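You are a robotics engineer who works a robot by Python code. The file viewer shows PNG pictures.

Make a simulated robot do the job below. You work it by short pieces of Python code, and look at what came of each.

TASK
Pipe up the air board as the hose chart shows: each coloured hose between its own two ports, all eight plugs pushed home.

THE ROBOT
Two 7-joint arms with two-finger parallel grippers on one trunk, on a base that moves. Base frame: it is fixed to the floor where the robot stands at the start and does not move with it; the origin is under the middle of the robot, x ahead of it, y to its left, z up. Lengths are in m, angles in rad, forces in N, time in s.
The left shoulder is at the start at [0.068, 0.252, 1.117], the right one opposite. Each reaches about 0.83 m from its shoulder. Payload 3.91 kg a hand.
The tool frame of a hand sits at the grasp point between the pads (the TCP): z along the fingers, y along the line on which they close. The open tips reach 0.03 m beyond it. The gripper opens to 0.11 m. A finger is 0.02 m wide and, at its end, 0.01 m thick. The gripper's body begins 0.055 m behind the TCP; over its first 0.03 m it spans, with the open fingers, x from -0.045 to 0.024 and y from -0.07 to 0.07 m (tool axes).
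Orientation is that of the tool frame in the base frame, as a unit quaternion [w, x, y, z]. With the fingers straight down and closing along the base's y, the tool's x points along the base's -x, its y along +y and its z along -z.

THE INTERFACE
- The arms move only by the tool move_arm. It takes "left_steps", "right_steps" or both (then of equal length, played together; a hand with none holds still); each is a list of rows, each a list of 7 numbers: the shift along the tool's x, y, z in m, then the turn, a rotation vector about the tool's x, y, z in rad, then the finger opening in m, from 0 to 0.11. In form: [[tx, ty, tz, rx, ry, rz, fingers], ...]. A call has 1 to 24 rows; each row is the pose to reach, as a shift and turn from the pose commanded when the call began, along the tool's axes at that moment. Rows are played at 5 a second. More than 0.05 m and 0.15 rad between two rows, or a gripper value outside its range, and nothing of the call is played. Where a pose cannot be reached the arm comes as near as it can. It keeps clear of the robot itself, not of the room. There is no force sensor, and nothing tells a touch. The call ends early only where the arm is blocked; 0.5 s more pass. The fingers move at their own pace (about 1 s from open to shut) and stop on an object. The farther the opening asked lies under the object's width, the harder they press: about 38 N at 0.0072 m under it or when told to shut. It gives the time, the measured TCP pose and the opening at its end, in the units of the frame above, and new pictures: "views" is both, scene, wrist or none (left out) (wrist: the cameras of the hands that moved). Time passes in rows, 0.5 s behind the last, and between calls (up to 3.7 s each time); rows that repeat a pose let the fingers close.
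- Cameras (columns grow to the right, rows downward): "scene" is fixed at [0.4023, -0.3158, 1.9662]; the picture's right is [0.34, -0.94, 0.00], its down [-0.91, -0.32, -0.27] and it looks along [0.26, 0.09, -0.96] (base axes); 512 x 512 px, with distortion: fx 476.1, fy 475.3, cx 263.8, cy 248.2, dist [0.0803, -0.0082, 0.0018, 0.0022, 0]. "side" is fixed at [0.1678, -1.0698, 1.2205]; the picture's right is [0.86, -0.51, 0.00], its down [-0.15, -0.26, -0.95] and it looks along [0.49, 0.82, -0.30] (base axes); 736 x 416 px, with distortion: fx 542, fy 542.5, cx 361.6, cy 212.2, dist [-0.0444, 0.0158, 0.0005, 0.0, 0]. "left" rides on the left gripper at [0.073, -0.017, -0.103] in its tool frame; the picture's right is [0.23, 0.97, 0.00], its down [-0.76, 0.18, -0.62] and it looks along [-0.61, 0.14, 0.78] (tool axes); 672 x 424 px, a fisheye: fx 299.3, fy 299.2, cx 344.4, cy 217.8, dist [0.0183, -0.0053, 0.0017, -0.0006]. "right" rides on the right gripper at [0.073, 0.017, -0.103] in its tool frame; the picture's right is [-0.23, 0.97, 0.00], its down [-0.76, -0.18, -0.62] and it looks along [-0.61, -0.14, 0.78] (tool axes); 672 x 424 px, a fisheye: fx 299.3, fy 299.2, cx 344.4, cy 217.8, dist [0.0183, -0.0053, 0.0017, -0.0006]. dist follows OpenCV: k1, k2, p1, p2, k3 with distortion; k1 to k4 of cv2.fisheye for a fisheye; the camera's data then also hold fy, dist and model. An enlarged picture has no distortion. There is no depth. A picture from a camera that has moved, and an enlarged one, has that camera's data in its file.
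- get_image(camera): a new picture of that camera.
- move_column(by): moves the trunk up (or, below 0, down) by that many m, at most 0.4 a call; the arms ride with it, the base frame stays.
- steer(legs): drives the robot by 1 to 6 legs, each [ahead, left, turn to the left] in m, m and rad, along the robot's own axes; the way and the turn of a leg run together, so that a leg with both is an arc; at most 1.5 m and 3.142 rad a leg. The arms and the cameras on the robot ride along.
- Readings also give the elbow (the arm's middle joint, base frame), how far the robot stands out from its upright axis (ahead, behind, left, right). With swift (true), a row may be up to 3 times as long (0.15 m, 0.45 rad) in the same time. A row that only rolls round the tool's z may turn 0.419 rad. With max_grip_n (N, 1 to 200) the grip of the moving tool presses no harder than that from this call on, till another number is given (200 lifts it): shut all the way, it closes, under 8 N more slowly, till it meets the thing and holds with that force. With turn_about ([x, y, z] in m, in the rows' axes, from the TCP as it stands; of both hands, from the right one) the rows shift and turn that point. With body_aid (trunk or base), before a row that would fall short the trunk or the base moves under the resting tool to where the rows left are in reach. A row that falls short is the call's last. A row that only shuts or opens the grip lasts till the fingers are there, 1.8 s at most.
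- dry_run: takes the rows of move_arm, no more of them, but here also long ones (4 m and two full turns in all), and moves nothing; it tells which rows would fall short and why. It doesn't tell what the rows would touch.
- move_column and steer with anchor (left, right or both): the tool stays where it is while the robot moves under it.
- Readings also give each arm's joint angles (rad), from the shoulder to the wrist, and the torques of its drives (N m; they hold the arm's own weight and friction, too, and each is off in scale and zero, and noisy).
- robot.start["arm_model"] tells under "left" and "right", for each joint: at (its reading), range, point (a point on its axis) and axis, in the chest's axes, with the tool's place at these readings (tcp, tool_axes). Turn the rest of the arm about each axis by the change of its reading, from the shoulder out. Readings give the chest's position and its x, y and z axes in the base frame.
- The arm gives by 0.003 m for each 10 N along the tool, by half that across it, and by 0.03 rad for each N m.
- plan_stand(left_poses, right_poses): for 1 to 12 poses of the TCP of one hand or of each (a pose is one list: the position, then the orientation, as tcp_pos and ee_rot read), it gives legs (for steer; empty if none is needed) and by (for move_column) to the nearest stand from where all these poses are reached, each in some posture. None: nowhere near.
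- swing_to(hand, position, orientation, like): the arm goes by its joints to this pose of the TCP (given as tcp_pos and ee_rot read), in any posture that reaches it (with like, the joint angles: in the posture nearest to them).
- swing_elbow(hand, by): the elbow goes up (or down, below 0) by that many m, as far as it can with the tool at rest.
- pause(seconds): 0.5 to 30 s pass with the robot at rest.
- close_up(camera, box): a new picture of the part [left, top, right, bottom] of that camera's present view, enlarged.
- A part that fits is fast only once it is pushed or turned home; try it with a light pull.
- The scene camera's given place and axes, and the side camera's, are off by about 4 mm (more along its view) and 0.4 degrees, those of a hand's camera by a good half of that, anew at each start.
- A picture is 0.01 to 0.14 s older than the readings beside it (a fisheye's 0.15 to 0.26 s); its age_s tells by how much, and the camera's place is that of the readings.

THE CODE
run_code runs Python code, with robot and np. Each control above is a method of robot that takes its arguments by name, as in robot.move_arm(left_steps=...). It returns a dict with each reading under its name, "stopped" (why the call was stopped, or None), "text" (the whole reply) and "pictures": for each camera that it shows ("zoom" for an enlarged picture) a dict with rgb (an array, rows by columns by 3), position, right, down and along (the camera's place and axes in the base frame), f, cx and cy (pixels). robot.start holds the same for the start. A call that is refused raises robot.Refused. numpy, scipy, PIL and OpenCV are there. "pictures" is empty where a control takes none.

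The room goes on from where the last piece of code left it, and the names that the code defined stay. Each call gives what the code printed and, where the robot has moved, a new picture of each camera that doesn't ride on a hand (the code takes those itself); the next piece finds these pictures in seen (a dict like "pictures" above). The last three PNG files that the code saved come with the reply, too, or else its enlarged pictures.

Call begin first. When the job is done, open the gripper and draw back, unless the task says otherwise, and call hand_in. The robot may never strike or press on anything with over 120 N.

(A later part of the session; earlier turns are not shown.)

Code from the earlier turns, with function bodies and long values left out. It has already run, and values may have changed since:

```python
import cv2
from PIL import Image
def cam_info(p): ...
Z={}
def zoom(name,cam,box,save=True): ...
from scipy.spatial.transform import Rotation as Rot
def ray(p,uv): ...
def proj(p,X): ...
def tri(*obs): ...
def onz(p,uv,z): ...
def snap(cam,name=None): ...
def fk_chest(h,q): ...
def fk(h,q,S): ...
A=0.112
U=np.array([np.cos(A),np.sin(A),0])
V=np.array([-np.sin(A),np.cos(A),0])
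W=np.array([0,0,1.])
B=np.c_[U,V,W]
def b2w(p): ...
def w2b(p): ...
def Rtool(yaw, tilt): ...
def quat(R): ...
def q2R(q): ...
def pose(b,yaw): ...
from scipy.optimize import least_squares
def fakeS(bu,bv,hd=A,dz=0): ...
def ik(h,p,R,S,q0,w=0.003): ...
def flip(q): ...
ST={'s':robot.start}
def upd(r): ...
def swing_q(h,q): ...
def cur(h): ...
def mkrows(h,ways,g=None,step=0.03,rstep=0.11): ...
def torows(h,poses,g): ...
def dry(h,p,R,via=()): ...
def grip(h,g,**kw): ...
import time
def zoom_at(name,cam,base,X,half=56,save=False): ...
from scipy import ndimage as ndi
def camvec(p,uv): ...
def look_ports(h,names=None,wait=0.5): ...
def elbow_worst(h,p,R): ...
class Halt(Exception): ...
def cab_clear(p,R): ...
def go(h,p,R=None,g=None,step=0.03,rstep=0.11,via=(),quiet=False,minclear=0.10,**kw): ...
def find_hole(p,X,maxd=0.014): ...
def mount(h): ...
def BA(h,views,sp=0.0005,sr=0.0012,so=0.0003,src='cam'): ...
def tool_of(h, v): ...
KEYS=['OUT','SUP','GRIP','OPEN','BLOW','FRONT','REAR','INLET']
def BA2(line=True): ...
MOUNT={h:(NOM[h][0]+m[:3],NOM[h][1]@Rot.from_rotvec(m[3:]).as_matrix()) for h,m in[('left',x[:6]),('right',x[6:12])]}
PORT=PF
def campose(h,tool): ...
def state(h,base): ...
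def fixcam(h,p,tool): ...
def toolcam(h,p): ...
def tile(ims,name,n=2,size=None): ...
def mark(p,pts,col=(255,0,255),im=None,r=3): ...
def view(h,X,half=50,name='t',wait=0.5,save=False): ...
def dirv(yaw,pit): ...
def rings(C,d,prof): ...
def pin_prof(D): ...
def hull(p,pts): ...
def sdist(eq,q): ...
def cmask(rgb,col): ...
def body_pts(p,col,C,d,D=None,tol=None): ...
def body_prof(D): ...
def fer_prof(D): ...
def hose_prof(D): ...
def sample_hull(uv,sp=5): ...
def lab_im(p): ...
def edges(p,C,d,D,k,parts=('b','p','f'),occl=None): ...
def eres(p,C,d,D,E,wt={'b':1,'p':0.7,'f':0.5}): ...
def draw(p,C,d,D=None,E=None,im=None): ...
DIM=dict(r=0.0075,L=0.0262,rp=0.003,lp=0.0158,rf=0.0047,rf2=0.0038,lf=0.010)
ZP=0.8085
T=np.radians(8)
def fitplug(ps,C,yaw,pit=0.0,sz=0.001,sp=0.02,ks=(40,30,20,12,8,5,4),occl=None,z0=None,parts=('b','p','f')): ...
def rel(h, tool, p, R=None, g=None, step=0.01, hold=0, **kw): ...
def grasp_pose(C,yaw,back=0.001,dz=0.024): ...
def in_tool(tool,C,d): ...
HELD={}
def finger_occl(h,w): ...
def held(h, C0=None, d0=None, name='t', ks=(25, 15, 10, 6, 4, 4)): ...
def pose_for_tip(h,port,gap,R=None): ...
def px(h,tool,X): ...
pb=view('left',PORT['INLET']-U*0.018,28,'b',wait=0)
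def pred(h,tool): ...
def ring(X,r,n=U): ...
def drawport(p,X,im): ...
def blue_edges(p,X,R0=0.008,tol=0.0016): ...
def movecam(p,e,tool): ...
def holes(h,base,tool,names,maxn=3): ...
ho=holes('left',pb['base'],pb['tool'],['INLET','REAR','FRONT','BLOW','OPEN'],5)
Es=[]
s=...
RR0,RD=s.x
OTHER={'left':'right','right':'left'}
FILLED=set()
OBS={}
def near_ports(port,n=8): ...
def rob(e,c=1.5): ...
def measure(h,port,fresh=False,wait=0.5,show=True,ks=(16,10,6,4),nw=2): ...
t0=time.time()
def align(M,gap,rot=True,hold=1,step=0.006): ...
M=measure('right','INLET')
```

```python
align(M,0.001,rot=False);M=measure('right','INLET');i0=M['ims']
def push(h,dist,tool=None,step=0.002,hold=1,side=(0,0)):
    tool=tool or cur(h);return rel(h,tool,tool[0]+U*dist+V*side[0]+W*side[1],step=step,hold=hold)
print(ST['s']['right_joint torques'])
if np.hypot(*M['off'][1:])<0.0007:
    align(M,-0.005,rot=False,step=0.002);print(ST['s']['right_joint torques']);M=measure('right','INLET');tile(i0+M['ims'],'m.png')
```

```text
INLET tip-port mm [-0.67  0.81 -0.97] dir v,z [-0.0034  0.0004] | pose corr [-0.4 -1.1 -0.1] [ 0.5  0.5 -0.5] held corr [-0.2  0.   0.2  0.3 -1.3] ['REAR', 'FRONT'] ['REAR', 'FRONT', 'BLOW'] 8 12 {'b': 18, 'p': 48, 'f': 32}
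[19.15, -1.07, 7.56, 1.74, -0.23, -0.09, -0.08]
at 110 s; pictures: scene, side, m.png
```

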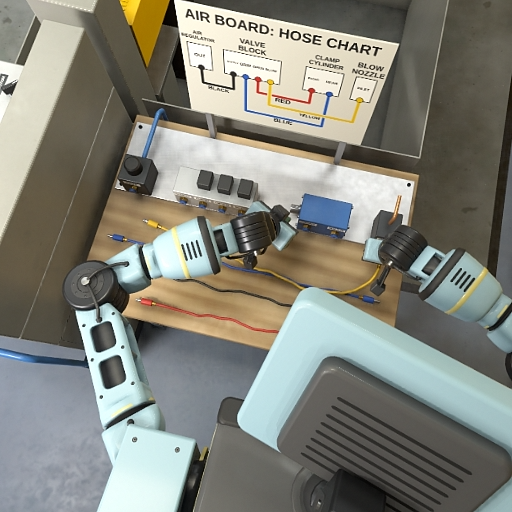

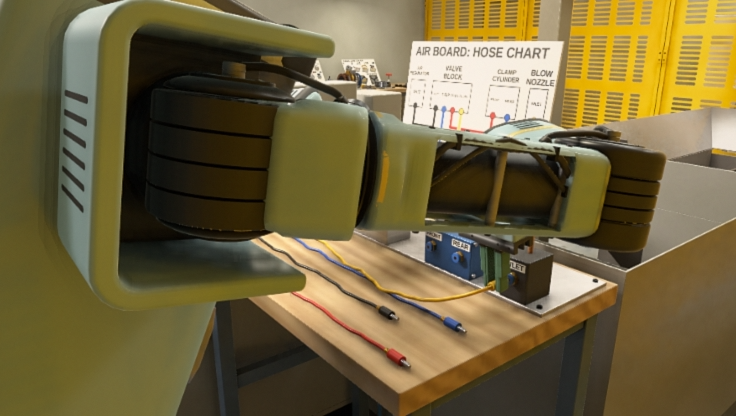

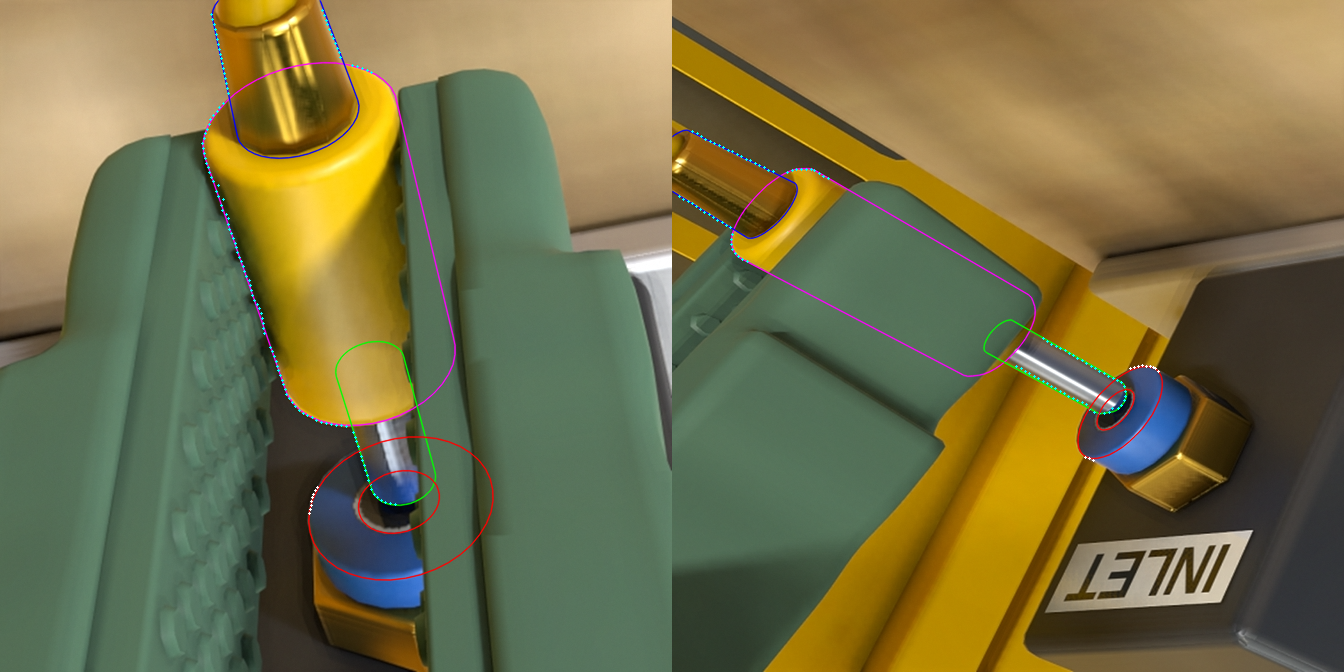

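```python
for i in range(2):
    align(M,0.0008,rot=False);M=measure('right','INLET');print(w2b(cur('right')[0]),ST['s']['chest position'],ST['s']['right_joint angles'])
    if np.hypot(*M['off'][1:])<0.0005: break
```

```text
INLET tip-port mm [-0.24 -0.41  0.9 ] dir v,z [-0.0036  0.0011] | pose corr [ 0.1 -0.8 -0.3] [ 0.5  0.5 -0.5] held corr [ 0.2 -0.  -0.2  0.5  1. ] ['REAR', 'FRONT'] ['REAR', 'FRONT', 'BLOW'] 10 16 {'b': 17, 'p': 47, 'f': 32}
[ 0.7    -0.5723  0.8761] [0.2275, -0.4542, 1.1561] [1.848, 0.4, -1.574, 1.492, -1.854, 1.429, -2.028]
INLET tip-port mm [-1.34  0.41 -0.17] dir v,z [-0.0018  0.0022] | pose corr [ 0.1  0.  -0.6] [ 0.5  0.5 -0.5] held corr [-0.1  0.   0.1  1.   1.4] ['REAR', 'FRONT'] ['REAR', 'FRONT', 'BLOW'] 10 13 {'b': 18, 'p': 48, 'f': 32}
[ 0.6992 -0.5713  0.8749] [0.2275, -0.4543, 1.1561] [1.847, 0.4, -1.576, 1.496, -1.857, 1.429, -2.025]
at 112 s; pictures: scene, side, m.png
```

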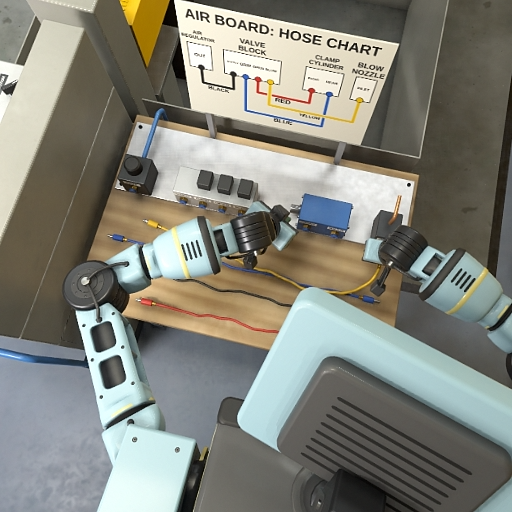

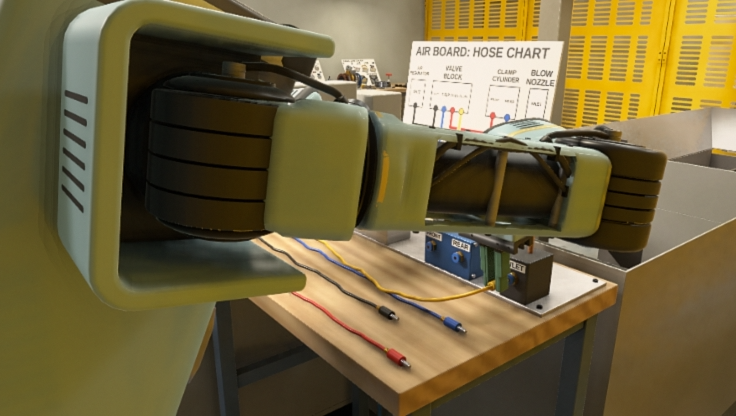

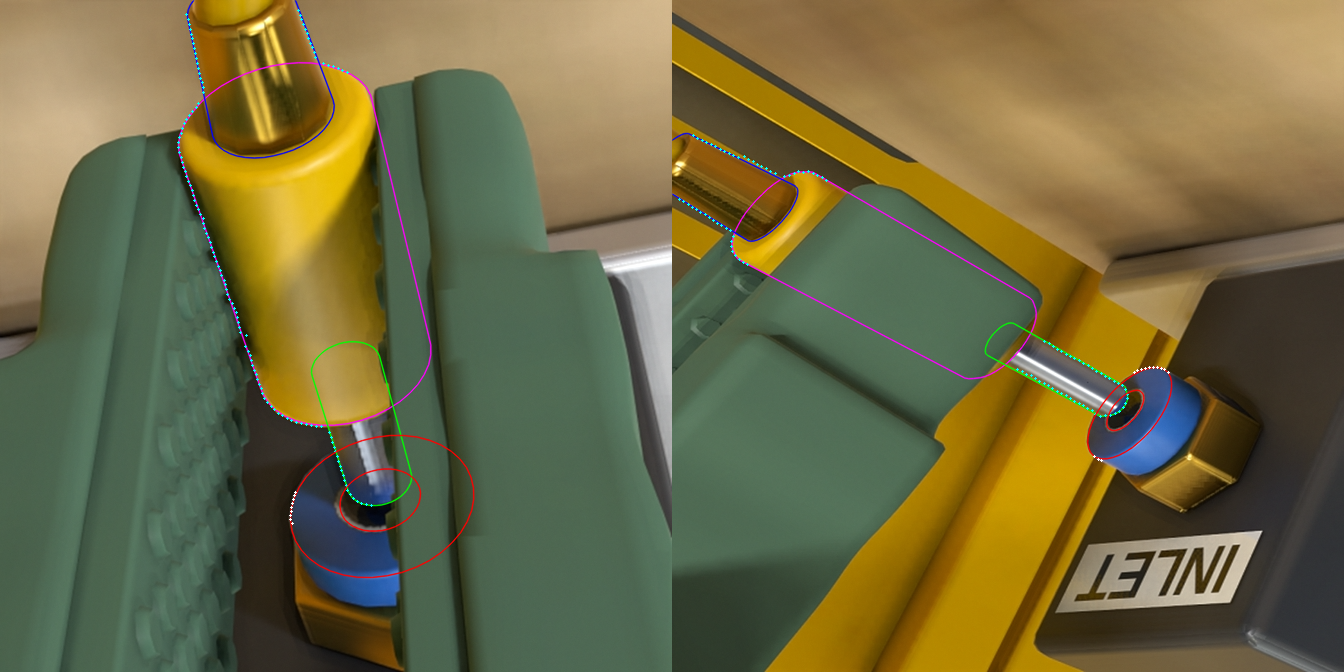

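```python
print(ST['s']['right_joint torques'])
push('right',0.0065,M['tool'],step=0.0013,side=(-0.0002,0.0001));print(ST['s']['right_joint torques']);M=measure('right','INLET');tile(M['ims']+M['raw'],'m.png')
```

```text
[19.11, -1.59, 7.65, 2.02, -0.14, -0.16, -0.02]
[19.63, 0.22, 7.87, 0.61, -0.64, -0.21, -0.06]
INLET tip-port mm [ 4.74  0.09 -0.05] dir v,z [ 0.0026 -0.0031] | pose corr [ 0.3 -0.8  0.1] [ 0.3  0.6 -0.4] held corr [-0.3  0.1  0.4  1.6  0.9] ['REAR', 'FRONT'] ['REAR', 'FRONT', 'BLOW'] 0 7 {'b': 18, 'p': 32, 'f': 36}
at 114 s; pictures: scene, side, m.png
```

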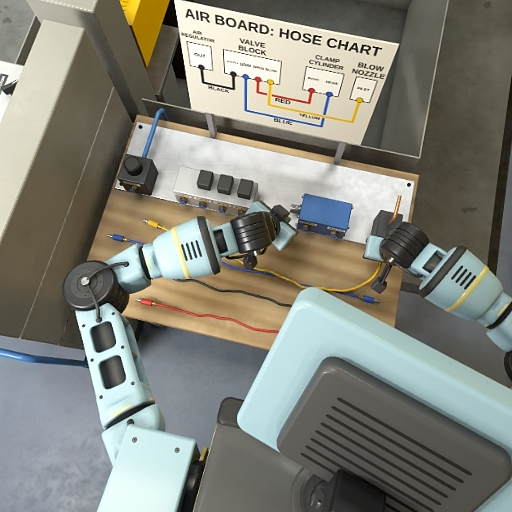

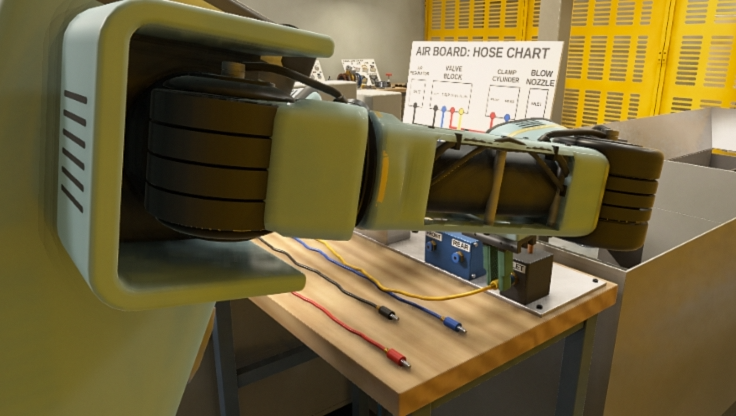

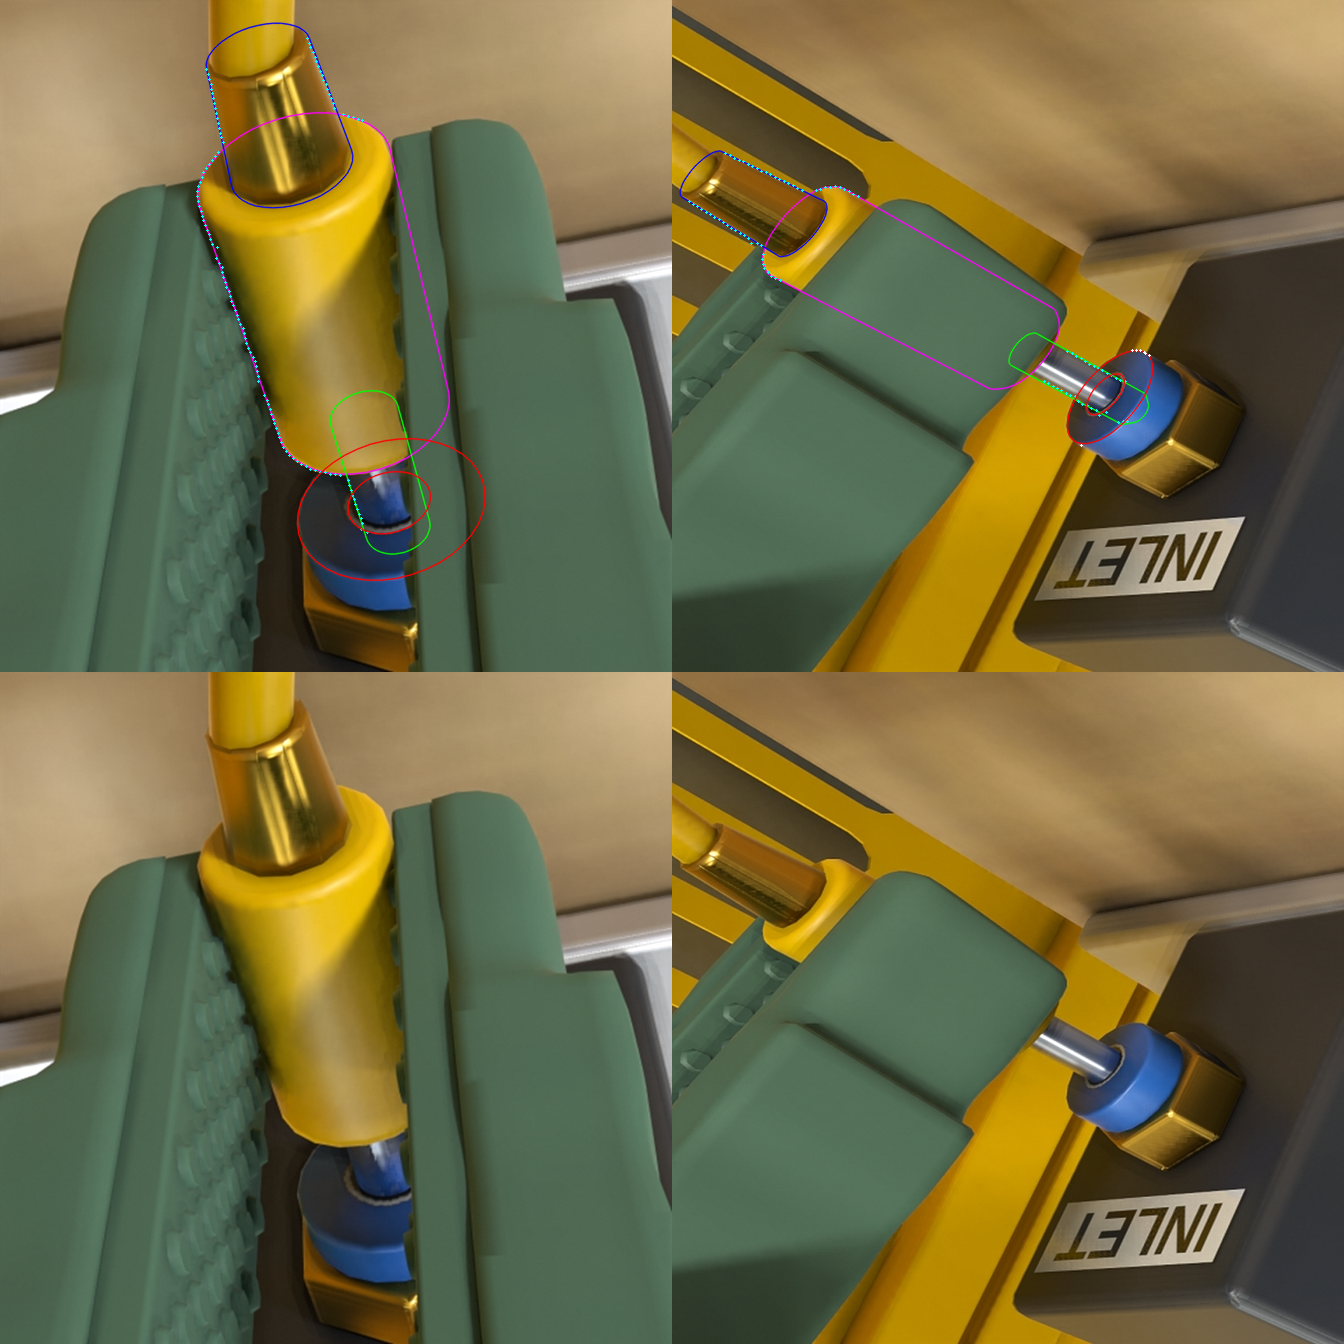

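```python
push('right',0.0115,M['tool'],step=0.0015);print(ST['s']['right_joint torques']);M=measure('right','INLET');tile(M['ims']+M['raw'],'m.png')
```

```text
[23.77, -0.82, 9.57, -1.14, -2.32, -1.71, -0.18]
INLET tip-port mm [12.08  0.19  0.08] dir v,z [ 0.0002 -0.014 ] | pose corr [-0.7  0.1 -0.2] [-0.4  0.3  0.3] held corr [-0.3  0.1  0.5  1.6  3.3] ['REAR'] ['REAR', 'FRONT', 'BLOW'] 0 0 {'b': 20, 'p': 18, 'f': 35}
at 117 s; pictures: scene, side, m.png
```

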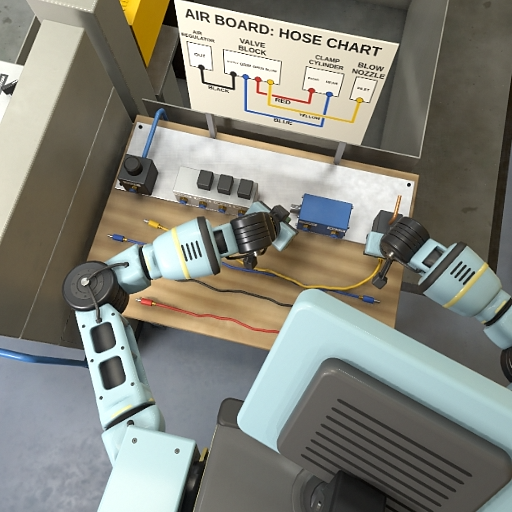

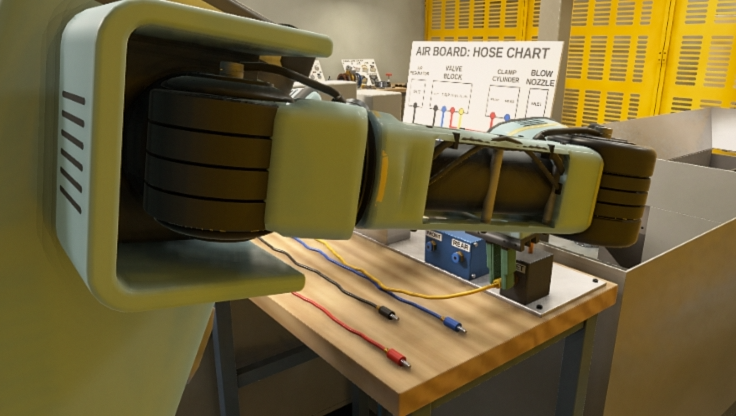

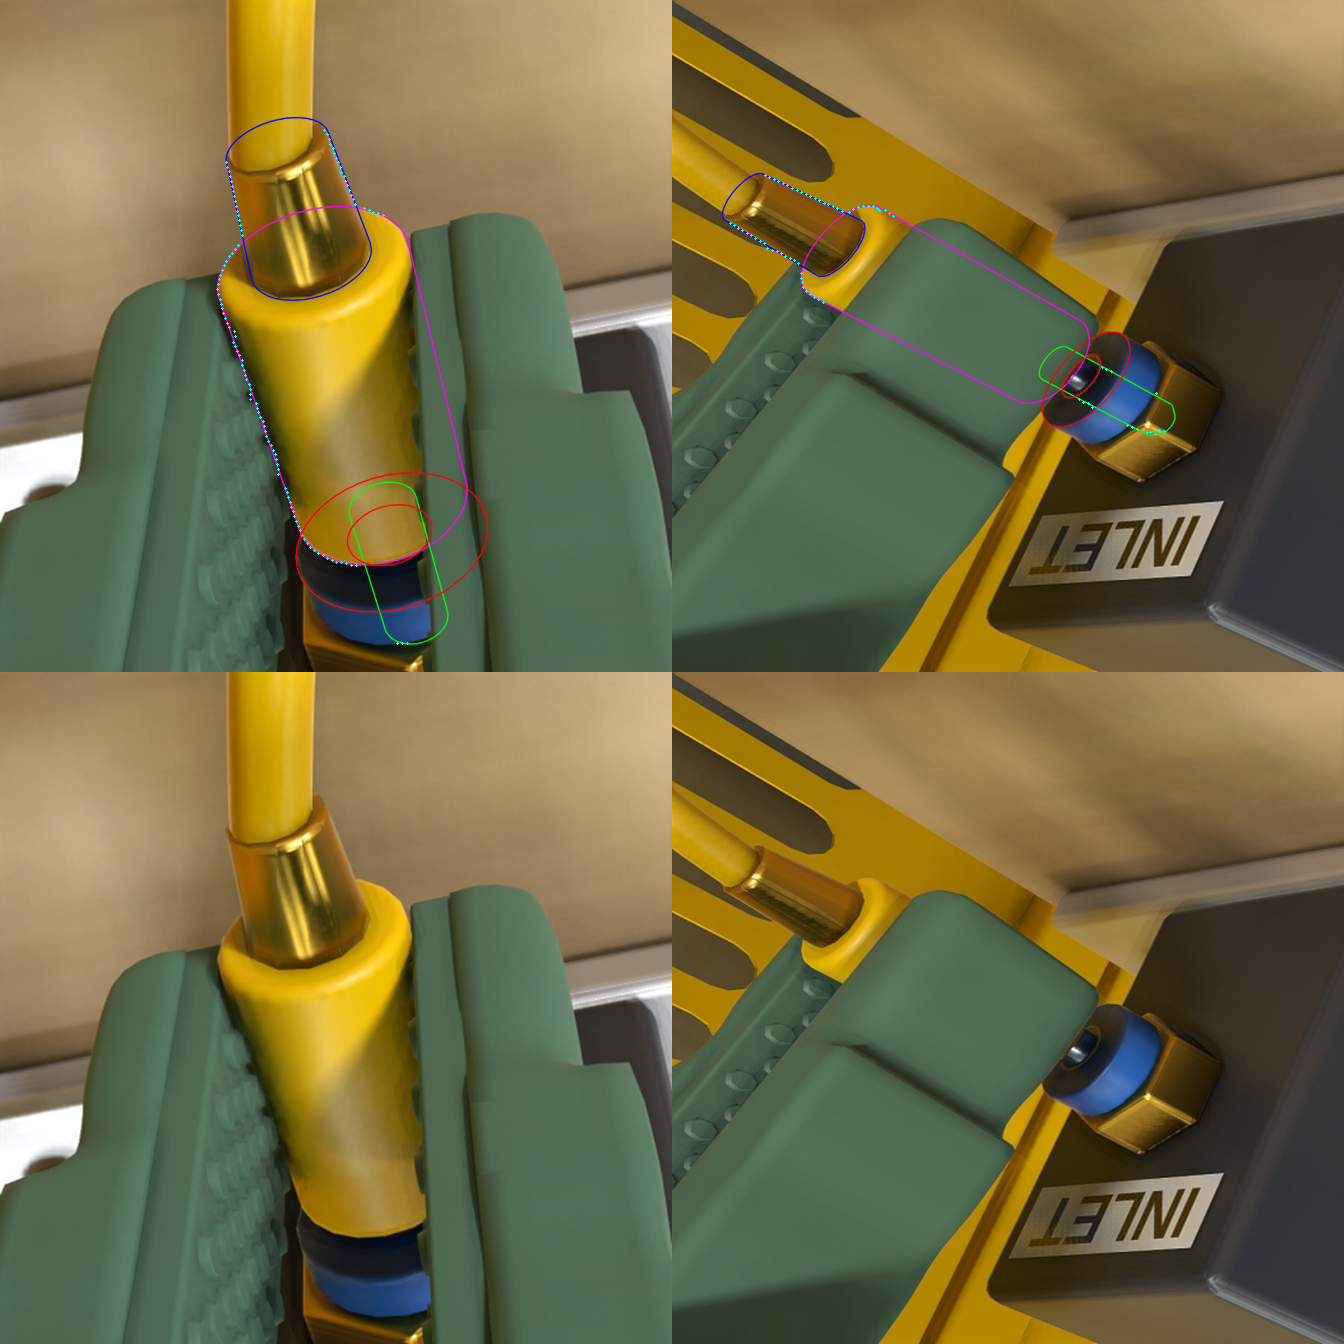

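```python
def jac(h):
    s=ST['s'];q=np.array(s[h+'_joint angles']);p,R,_=fk(h,q,s);p=p+R@[0,0,0.024];J=[]
    for i in range(7):
        dq=q.copy();dq[i]+=1e-4;p2,R2,_=fk(h,dq,s);J.append((p2+R2@[0,0,0.024]-p)/1e-4)
    return np.array(J)
TAU0={'right':np.array([19.13,-1.3,7.6,1.9,-0.18,-0.12,-0.05])}
def force(h):
    J=jac(h);dt=np.array(ST['s'][h+'_joint torques'])-TAU0[h];w=1/np.array([0.8,0.8,0.4,0.4,0.1,0.1,0.1])
    return np.round(w2b(np.linalg.lstsq(J*w[:,None],dt*w,rcond=None)[0]),1)
print(force('right'))
def press(h,dist,M,pitch=0.0,step=0.001):
    p0,R0=M['tool'];Rr=Rot.from_rotvec(-V*pitch).as_matrix();c=PORT[M['port']]
    return rel(h,(p0,R0),c+Rr@(p0-c)+U*dist,Rr@R0,step=step,hold=1)
press('right',0.004,M,0.01);print(force('right'));M=measure('right','INLET');tile(M['ims']+M['raw'],'m.png');print(force('right'))
```

```text
[13.1  2.  -0.6]
[13.4  2.  -1.9]
INLET tip-port mm [16.56  0.52 -0.39] dir v,z [-0.     -0.0178] | pose corr [ 0.4 -0.1 -1.1] [-0.6  0.4  0.2] held corr [-0.4  0.1  0.6  2.4 -5.7] ['REAR'] ['REAR', 'FRONT', 'BLOW'] 0 0 {'b': 17, 'p': 24, 'f': 34}
[13.5  1.8 -1.3]
at 118 s; pictures: scene, side, m.png
```

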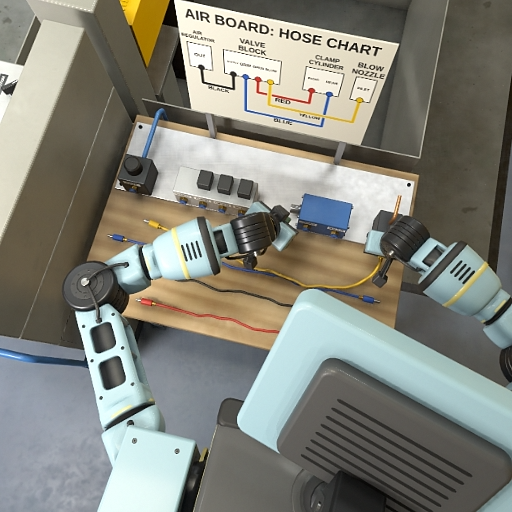

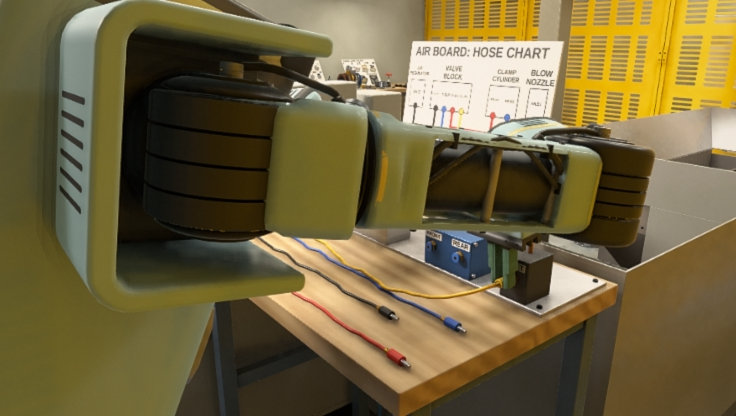

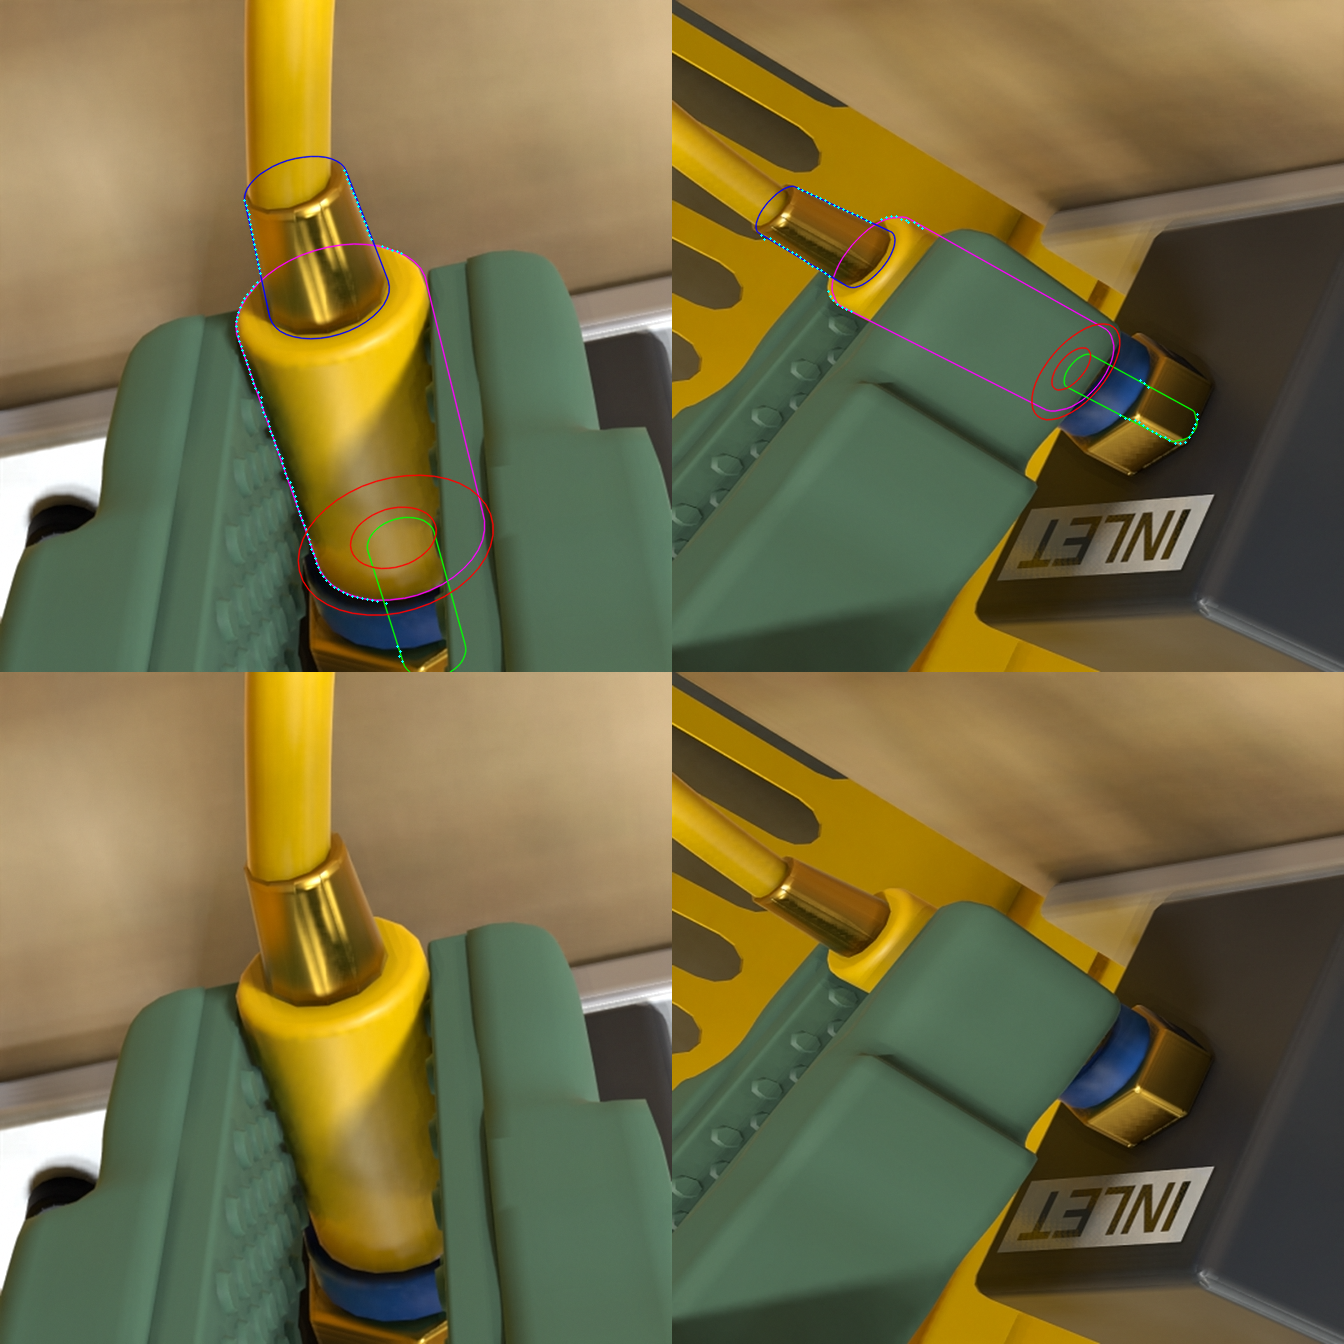

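```python
press('right',0.0025,M,0.008);print(force('right'));M=measure('right','INLET',nw=1);i1=M['raw']
press('right',-0.0065,M,-0.01);print(force('right'))
press('right',-0.0015,M,0.0);print(force('right'));M=measure('right','INLET',nw=1);tile(i1+M['raw'],'m.png');print(force('right'))
```

```text
[17.6  1.9 -3.9]
INLET tip-port mm [16.55  0.52 -0.33] dir v,z [ 0.0033 -0.0104] | pose corr [ 0.8  0.3 -1.7] [-1.   0.4  0.5] held corr [-0.4  0.1  0.5  2.6 -6. ] ['REAR'] ['REAR', 'FRONT', 'BLOW'] 0 0 {'b': 19, 'p': 24, 'f': 33}
[3.9 0.7 0.1]
[-1.2  1.2 -0.3]
INLET tip-port mm [16.41  0.66 -0.19] dir v,z [-0.002   0.0024] | pose corr [ 0.8  0.4 -0.5] [ 0.6  0.5 -0.7] held corr [-0.5  0.2  0.7  1.7 -6.9] ['REAR'] ['REAR', 'FRONT', 'BLOW'] 0 0 {'b': 18, 'p': 25, 'f': 33}
[-1.8  1.2 -0.4]
at 123 s; pictures: scene, side, m.png
```

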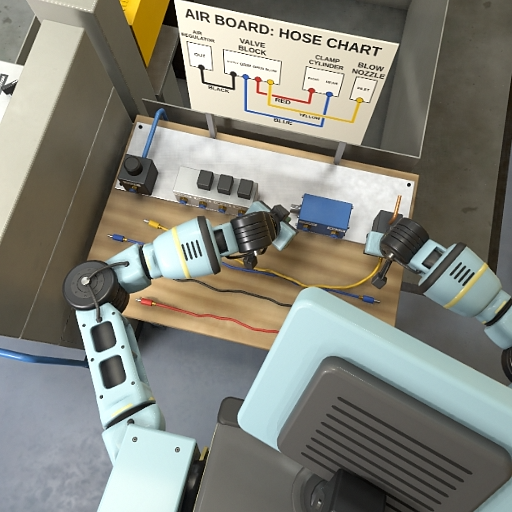

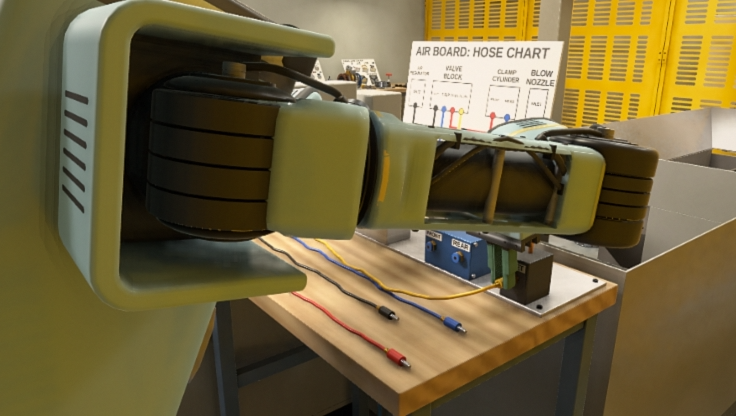

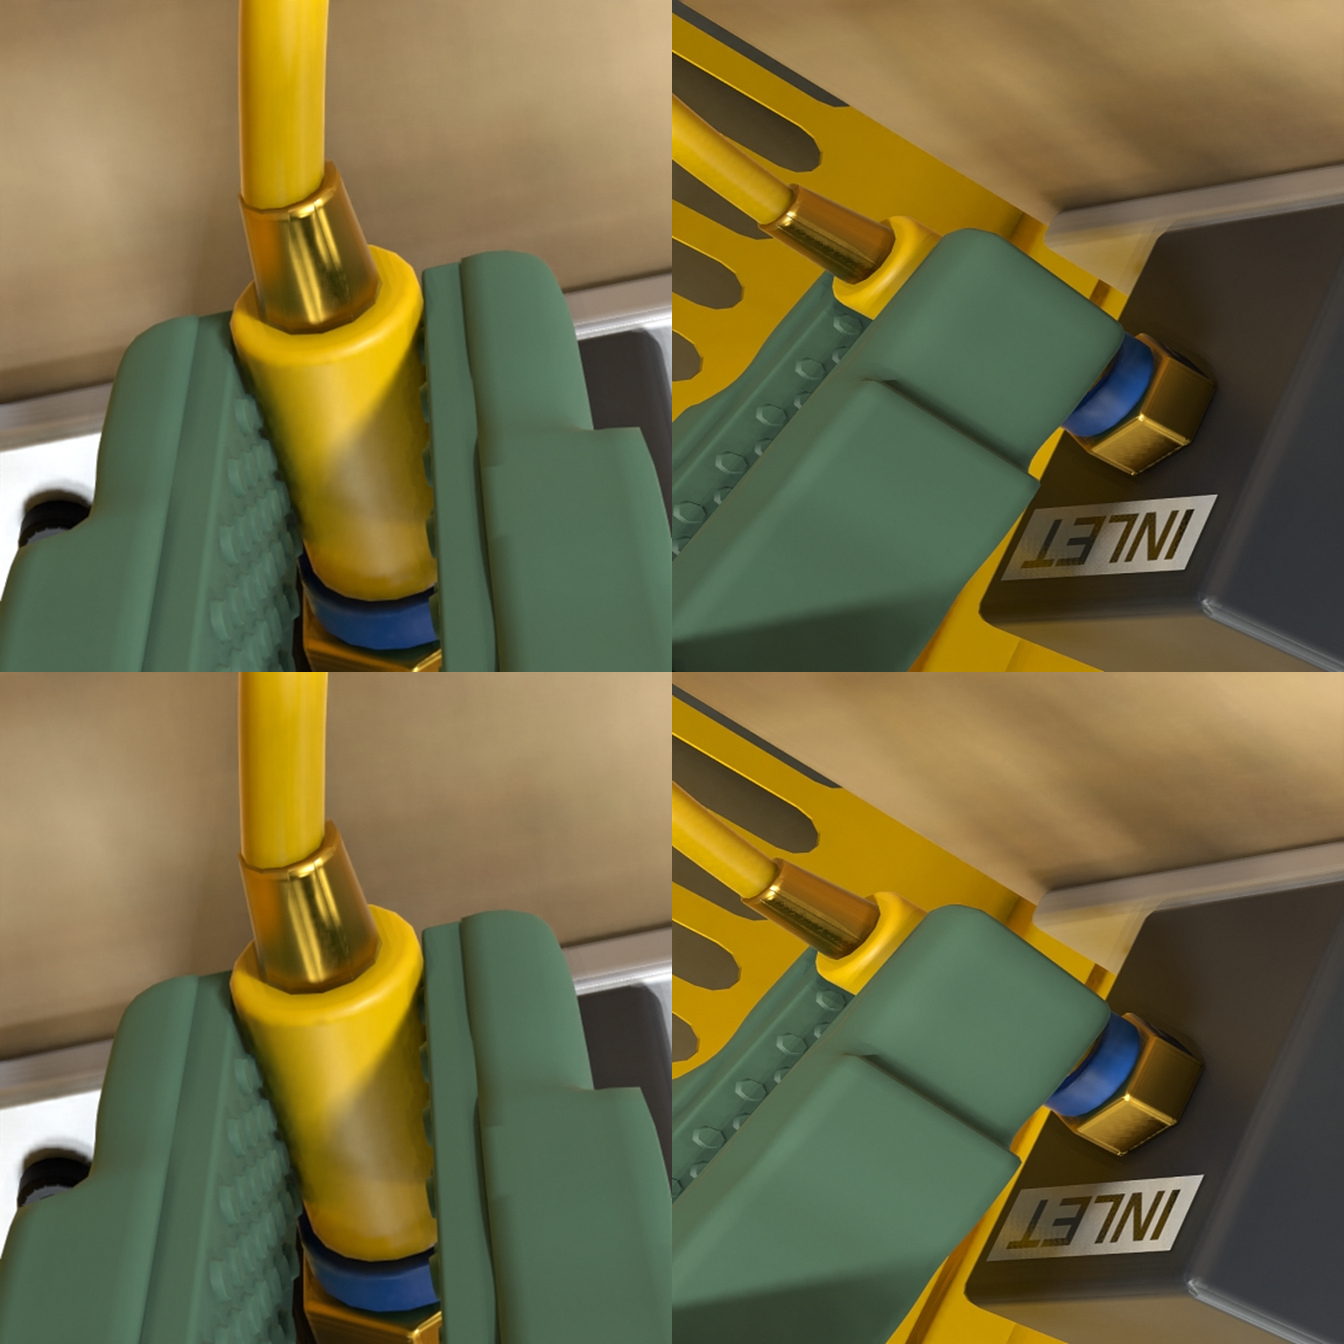

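```python
press('right',-0.0017,M,0.0);print(force('right'));M=measure('right','INLET',nw=1);print(force('right'))
press('right',0.0045,M,0.0);print(force('right'))
press('right',-0.002,M,0.0);print(force('right'))
grip('right',0.034)
p0,R0=cur('right');go('right',p0+[0,0,0.05]-U*0.008,R0,step=0.012)
FILLED.add('INLET')
upd(robot.pause(seconds=0.5))
pb=fixcam('left',zoom_at('b','left',OBS['left'][1],PORT['INLET']-U*0.012,half=30),OBS['left'][0])
pa=view('right',PORT['INLET']-U*0.012,50,'a',wait=0)
tile([pa['rgb'],pb['rgb']],'m.png')
```

```text
[-7.4  0.6  2.3]
INLET tip-port mm [16.38  0.66 -0.3 ] dir v,z [-0.0039  0.0034] | pose corr [ 0.5  0.2 -0.2] [ 1.2  0.4 -1. ] held corr [ -0.5   0.1   0.6   1.1 -11. ] ['REAR'] ['REAR', 'FRONT', 'BLOW'] 0 0 {'b': 19, 'p': 25, 'f': 32}
[-7.4  0.9  2.1]
[ 4.4  3.  -0.7]
[ 2.9  2.1 -0.6]
grip 0.0344
right at [ 0.7101 -0.5741  0.9257] err [ 0.1 -2.6  0.8] rot [0. 0. 0.] g 0.0344 elb [ 0.5134 -0.8268  1.1204] q [1.922, 0.396, -1.532, 1.48, -1.796, 1.501, -2.056]
at 129 s; pictures: scene, side, m.png
```

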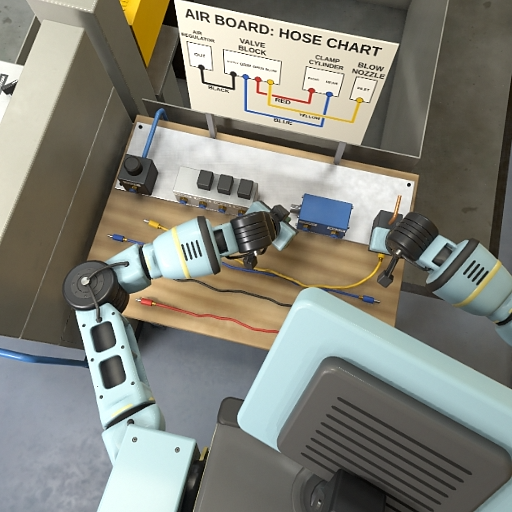

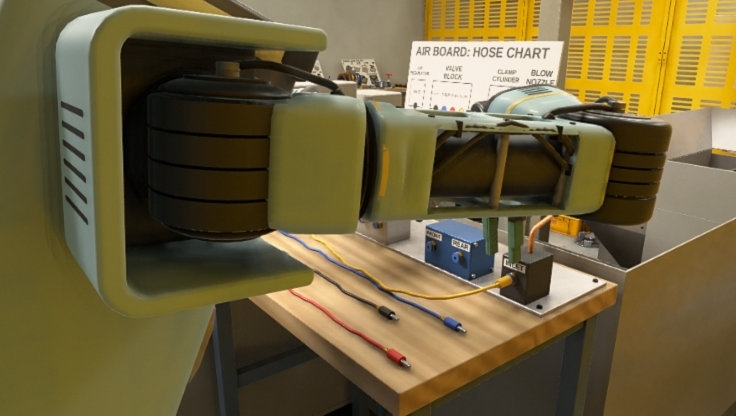

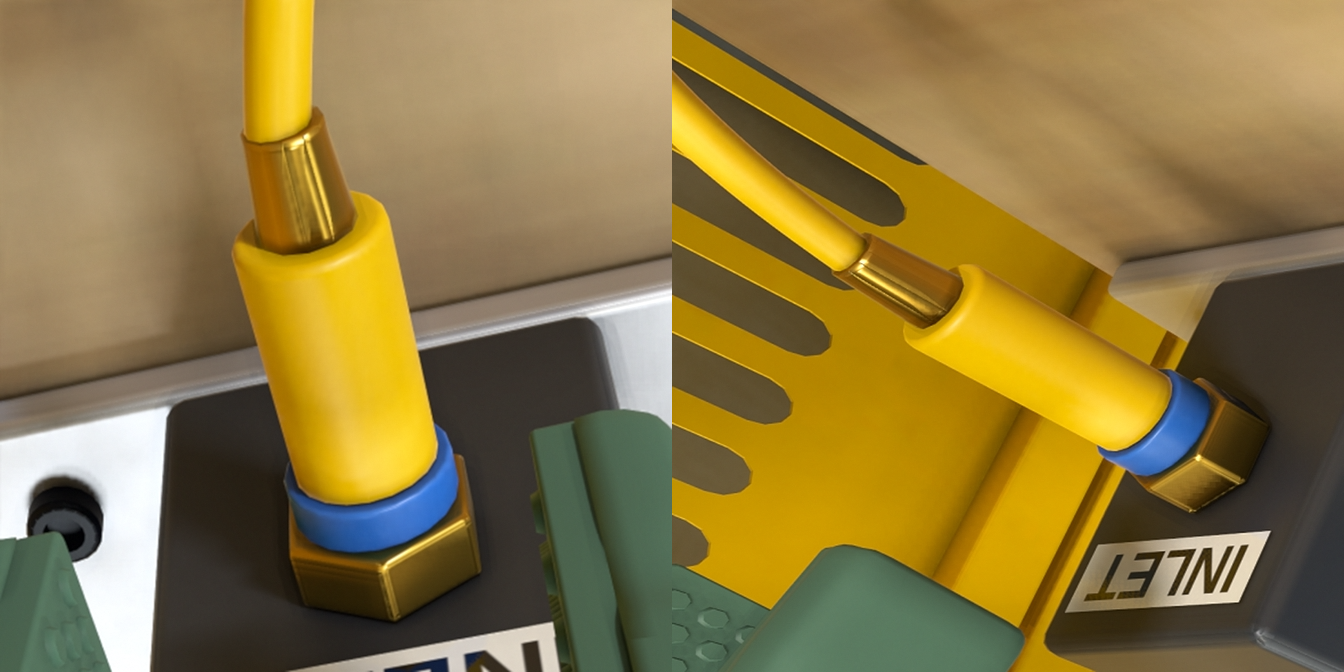

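```python
go('left',b2w([0.70,-0.20,1.03]),Rtool(A,np.radians(8)),g=0.11)
go('right',b2w([0.63,-0.48,1.04]),Rtool(A,np.radians(0)),g=0.11)
def topmap(hs=('left','right'),name='top.png',z=0.806,wait=0.5):
    if wait: upd(robot.pause(seconds=wait))
    us=np.arange(0.80,0.40,-0.0007);vs=np.arange(0.20,-0.68,-0.0007);vv,uu=np.meshgrid(vs,us)
    P=np.c_[uu.ravel(),vv.ravel(),np.full(uu.size,z)]@B.T;outs=[]
    for h in hs:
        b=snap(h);b=fixcam(h,b,state(h,b));Z['top_'+h]=b
        uv=proj(b,P).astype(np.float32);uv[(P-b['position'])@b['along']<0.01]=-1
        im=cv2.remap(b['rgb'],uv[:,0].reshape(uu.shape),uv[:,1].reshape(uu.shape),cv2.INTER_CUBIC)
        for u in np.arange(0.45,0.8,0.05):
            y=int((0.80-u)/0.0007);cv2.line(im,(0,y),(8,y),(255,255,255),1);cv2.putText(im,'%.2f'%u,(10,y+4),0,0.4,(255,255,255),1)
        for v in np.arange(0.1,-0.65,-0.1):
            xx=int((0.20-v)/0.0007);cv2.line(im,(xx,im.shape[0]-8),(xx,im.shape[0]),(255,255,255),1);cv2.putText(im,'%.1f'%v,(xx-12,im.shape[0]-12),0,0.4,(255,255,255),1)
        outs.append(im)
    Image.fromarray(np.vstack(outs)).save(name)
def m2b(x,y): return np.array([0.80-y*0.0007,0.20-x*0.0007,ZP])
topmap()
```

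```text
left at [ 0.6994 -0.1977  1.0332] err [-0.9  2.2  3.2] rot [ 0.     0.003 -0.002] g 0.1097 elb [ 0.4439 -0.0024  1.1532] q [2.007, 0.806, -1.335, 1.613, -1.669, 1.702, -2.361]
right at [ 0.6304 -0.48    1.0402] err [0.4 0.1 0.2] rot [-0.002 -0.004  0.002] g 0.1099 elb [ 0.5263 -0.766   1.1761] q [2.091, 0.197, -1.419, 1.501, -1.517, 1.744, -1.827]
at 133 s; pictures: scene, side, top.png
```

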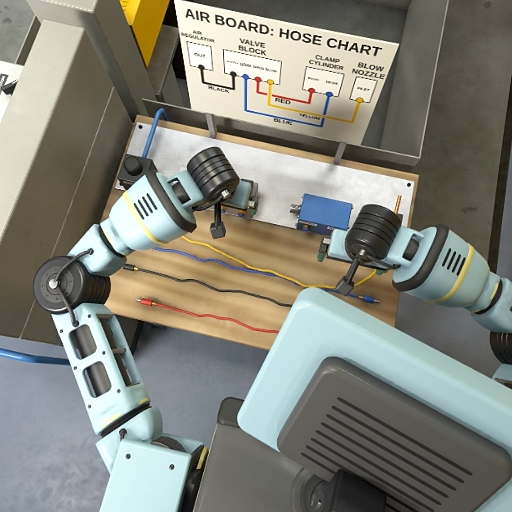

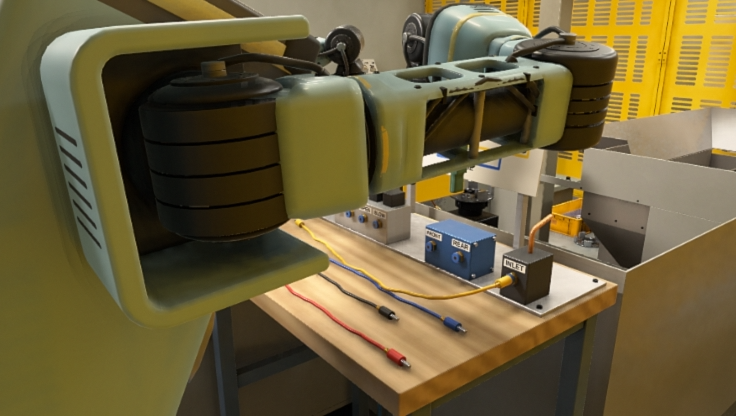

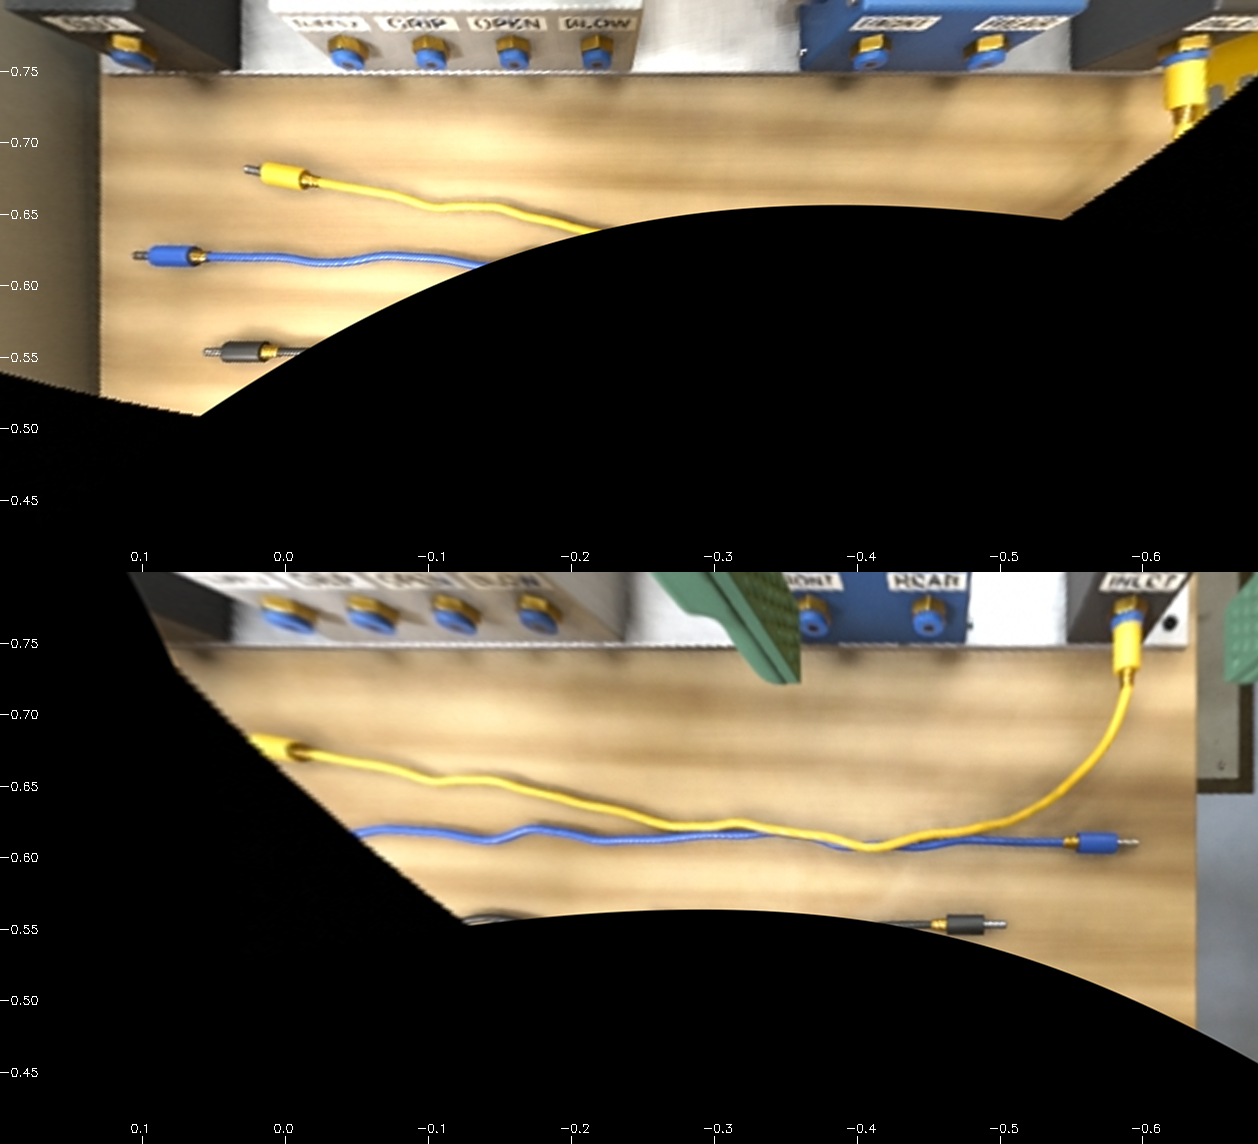

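```python
def approach(h,Cb,yawb,via=(),g=0.034,hover=0.035):
    C=b2w([Cb[0],Cb[1],ZP]);yaw=A+yawb
    pg,Rg=grasp_pose(C,yaw)
    go(h,pg+[0,0,hover],Rg,g=g,via=via)
    p=view(h,C,55);xf,ims,q=fitplug(p,C,yaw,ks=(60,45,30,20,12,8,5,4));print('plug',w2b(xf[:3]),'yaw',xf[3]-A,'pit',xf[4],q)
    return dict(h=h,p=p,x=xf,ims=ims,q=q)
def lower(Pk,back=0.0015):
    h=Pk['h'];xf=Pk['x'];pg,Rg=grasp_pose(xf[:3],xf[3],back);rel(h,Pk['p']['tool'],pg+[0,0,0.003],Rg)
    p=view(h,xf[:3],55);xf,ims,q=fitplug(p,np.r_[xf[:2],ZP],xf[3],sz=0.002);ct,dt=in_tool(p['tool'],xf[:3],dirv(*xf[3:]))
    print('plug',w2b(xf[:3]),'yaw',xf[3]-A,q,'in tool',np.round(ct*1000,1),dt)
    tile(Pk['ims']+ims,'t.png');return dict(h=h,p=p,x=xf,ims=ims,q=q)
def close_on(Pk,back=0.0015):
    h=Pk['h'];xf=Pk['x'];pg,Rg=grasp_pose(xf[:3],xf[3],back);pg[2]+=xf[2]-ZP;rel(h,Pk['p']['tool'],pg,Rg)
    grip(h,0.0);upd(robot.pause(seconds=0.5));return held(h)
Pk=approach('right',[0.61,-0.568],-np.pi/2,via=[(b2w([0.61,-0.56,0.93]),Rtool(A-np.pi/2,T))])
if Pk['q'][1]<0.15: Pk=lower(Pk)
else: tile(Pk['ims'],'t.png',1)
```

```text
right at [ 0.6081 -0.5615  0.8696] err [-2.2  1.9  2.1] rot [0.005 0.004 0.003] g 0.0338 elb [ 0.5111 -0.8254  1.0915] q [1.864, 0.387, -1.632, 1.716, -1.766, 1.606, -0.227]
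plug [ 0.6121 -0.5669  0.809 ] yaw -1.5856190218916646 pit 0.000219869936157736 (205, np.float64(0.018))
plug [ 0.6119 -0.5662  0.8085] yaw -1.5850863768974588 (237, np.float64(0.021)) in tool [-0.3  0.4 22.9] [-0.9908  0.0006  0.1352]
at 139 s; pictures: scene, side, t.png
```

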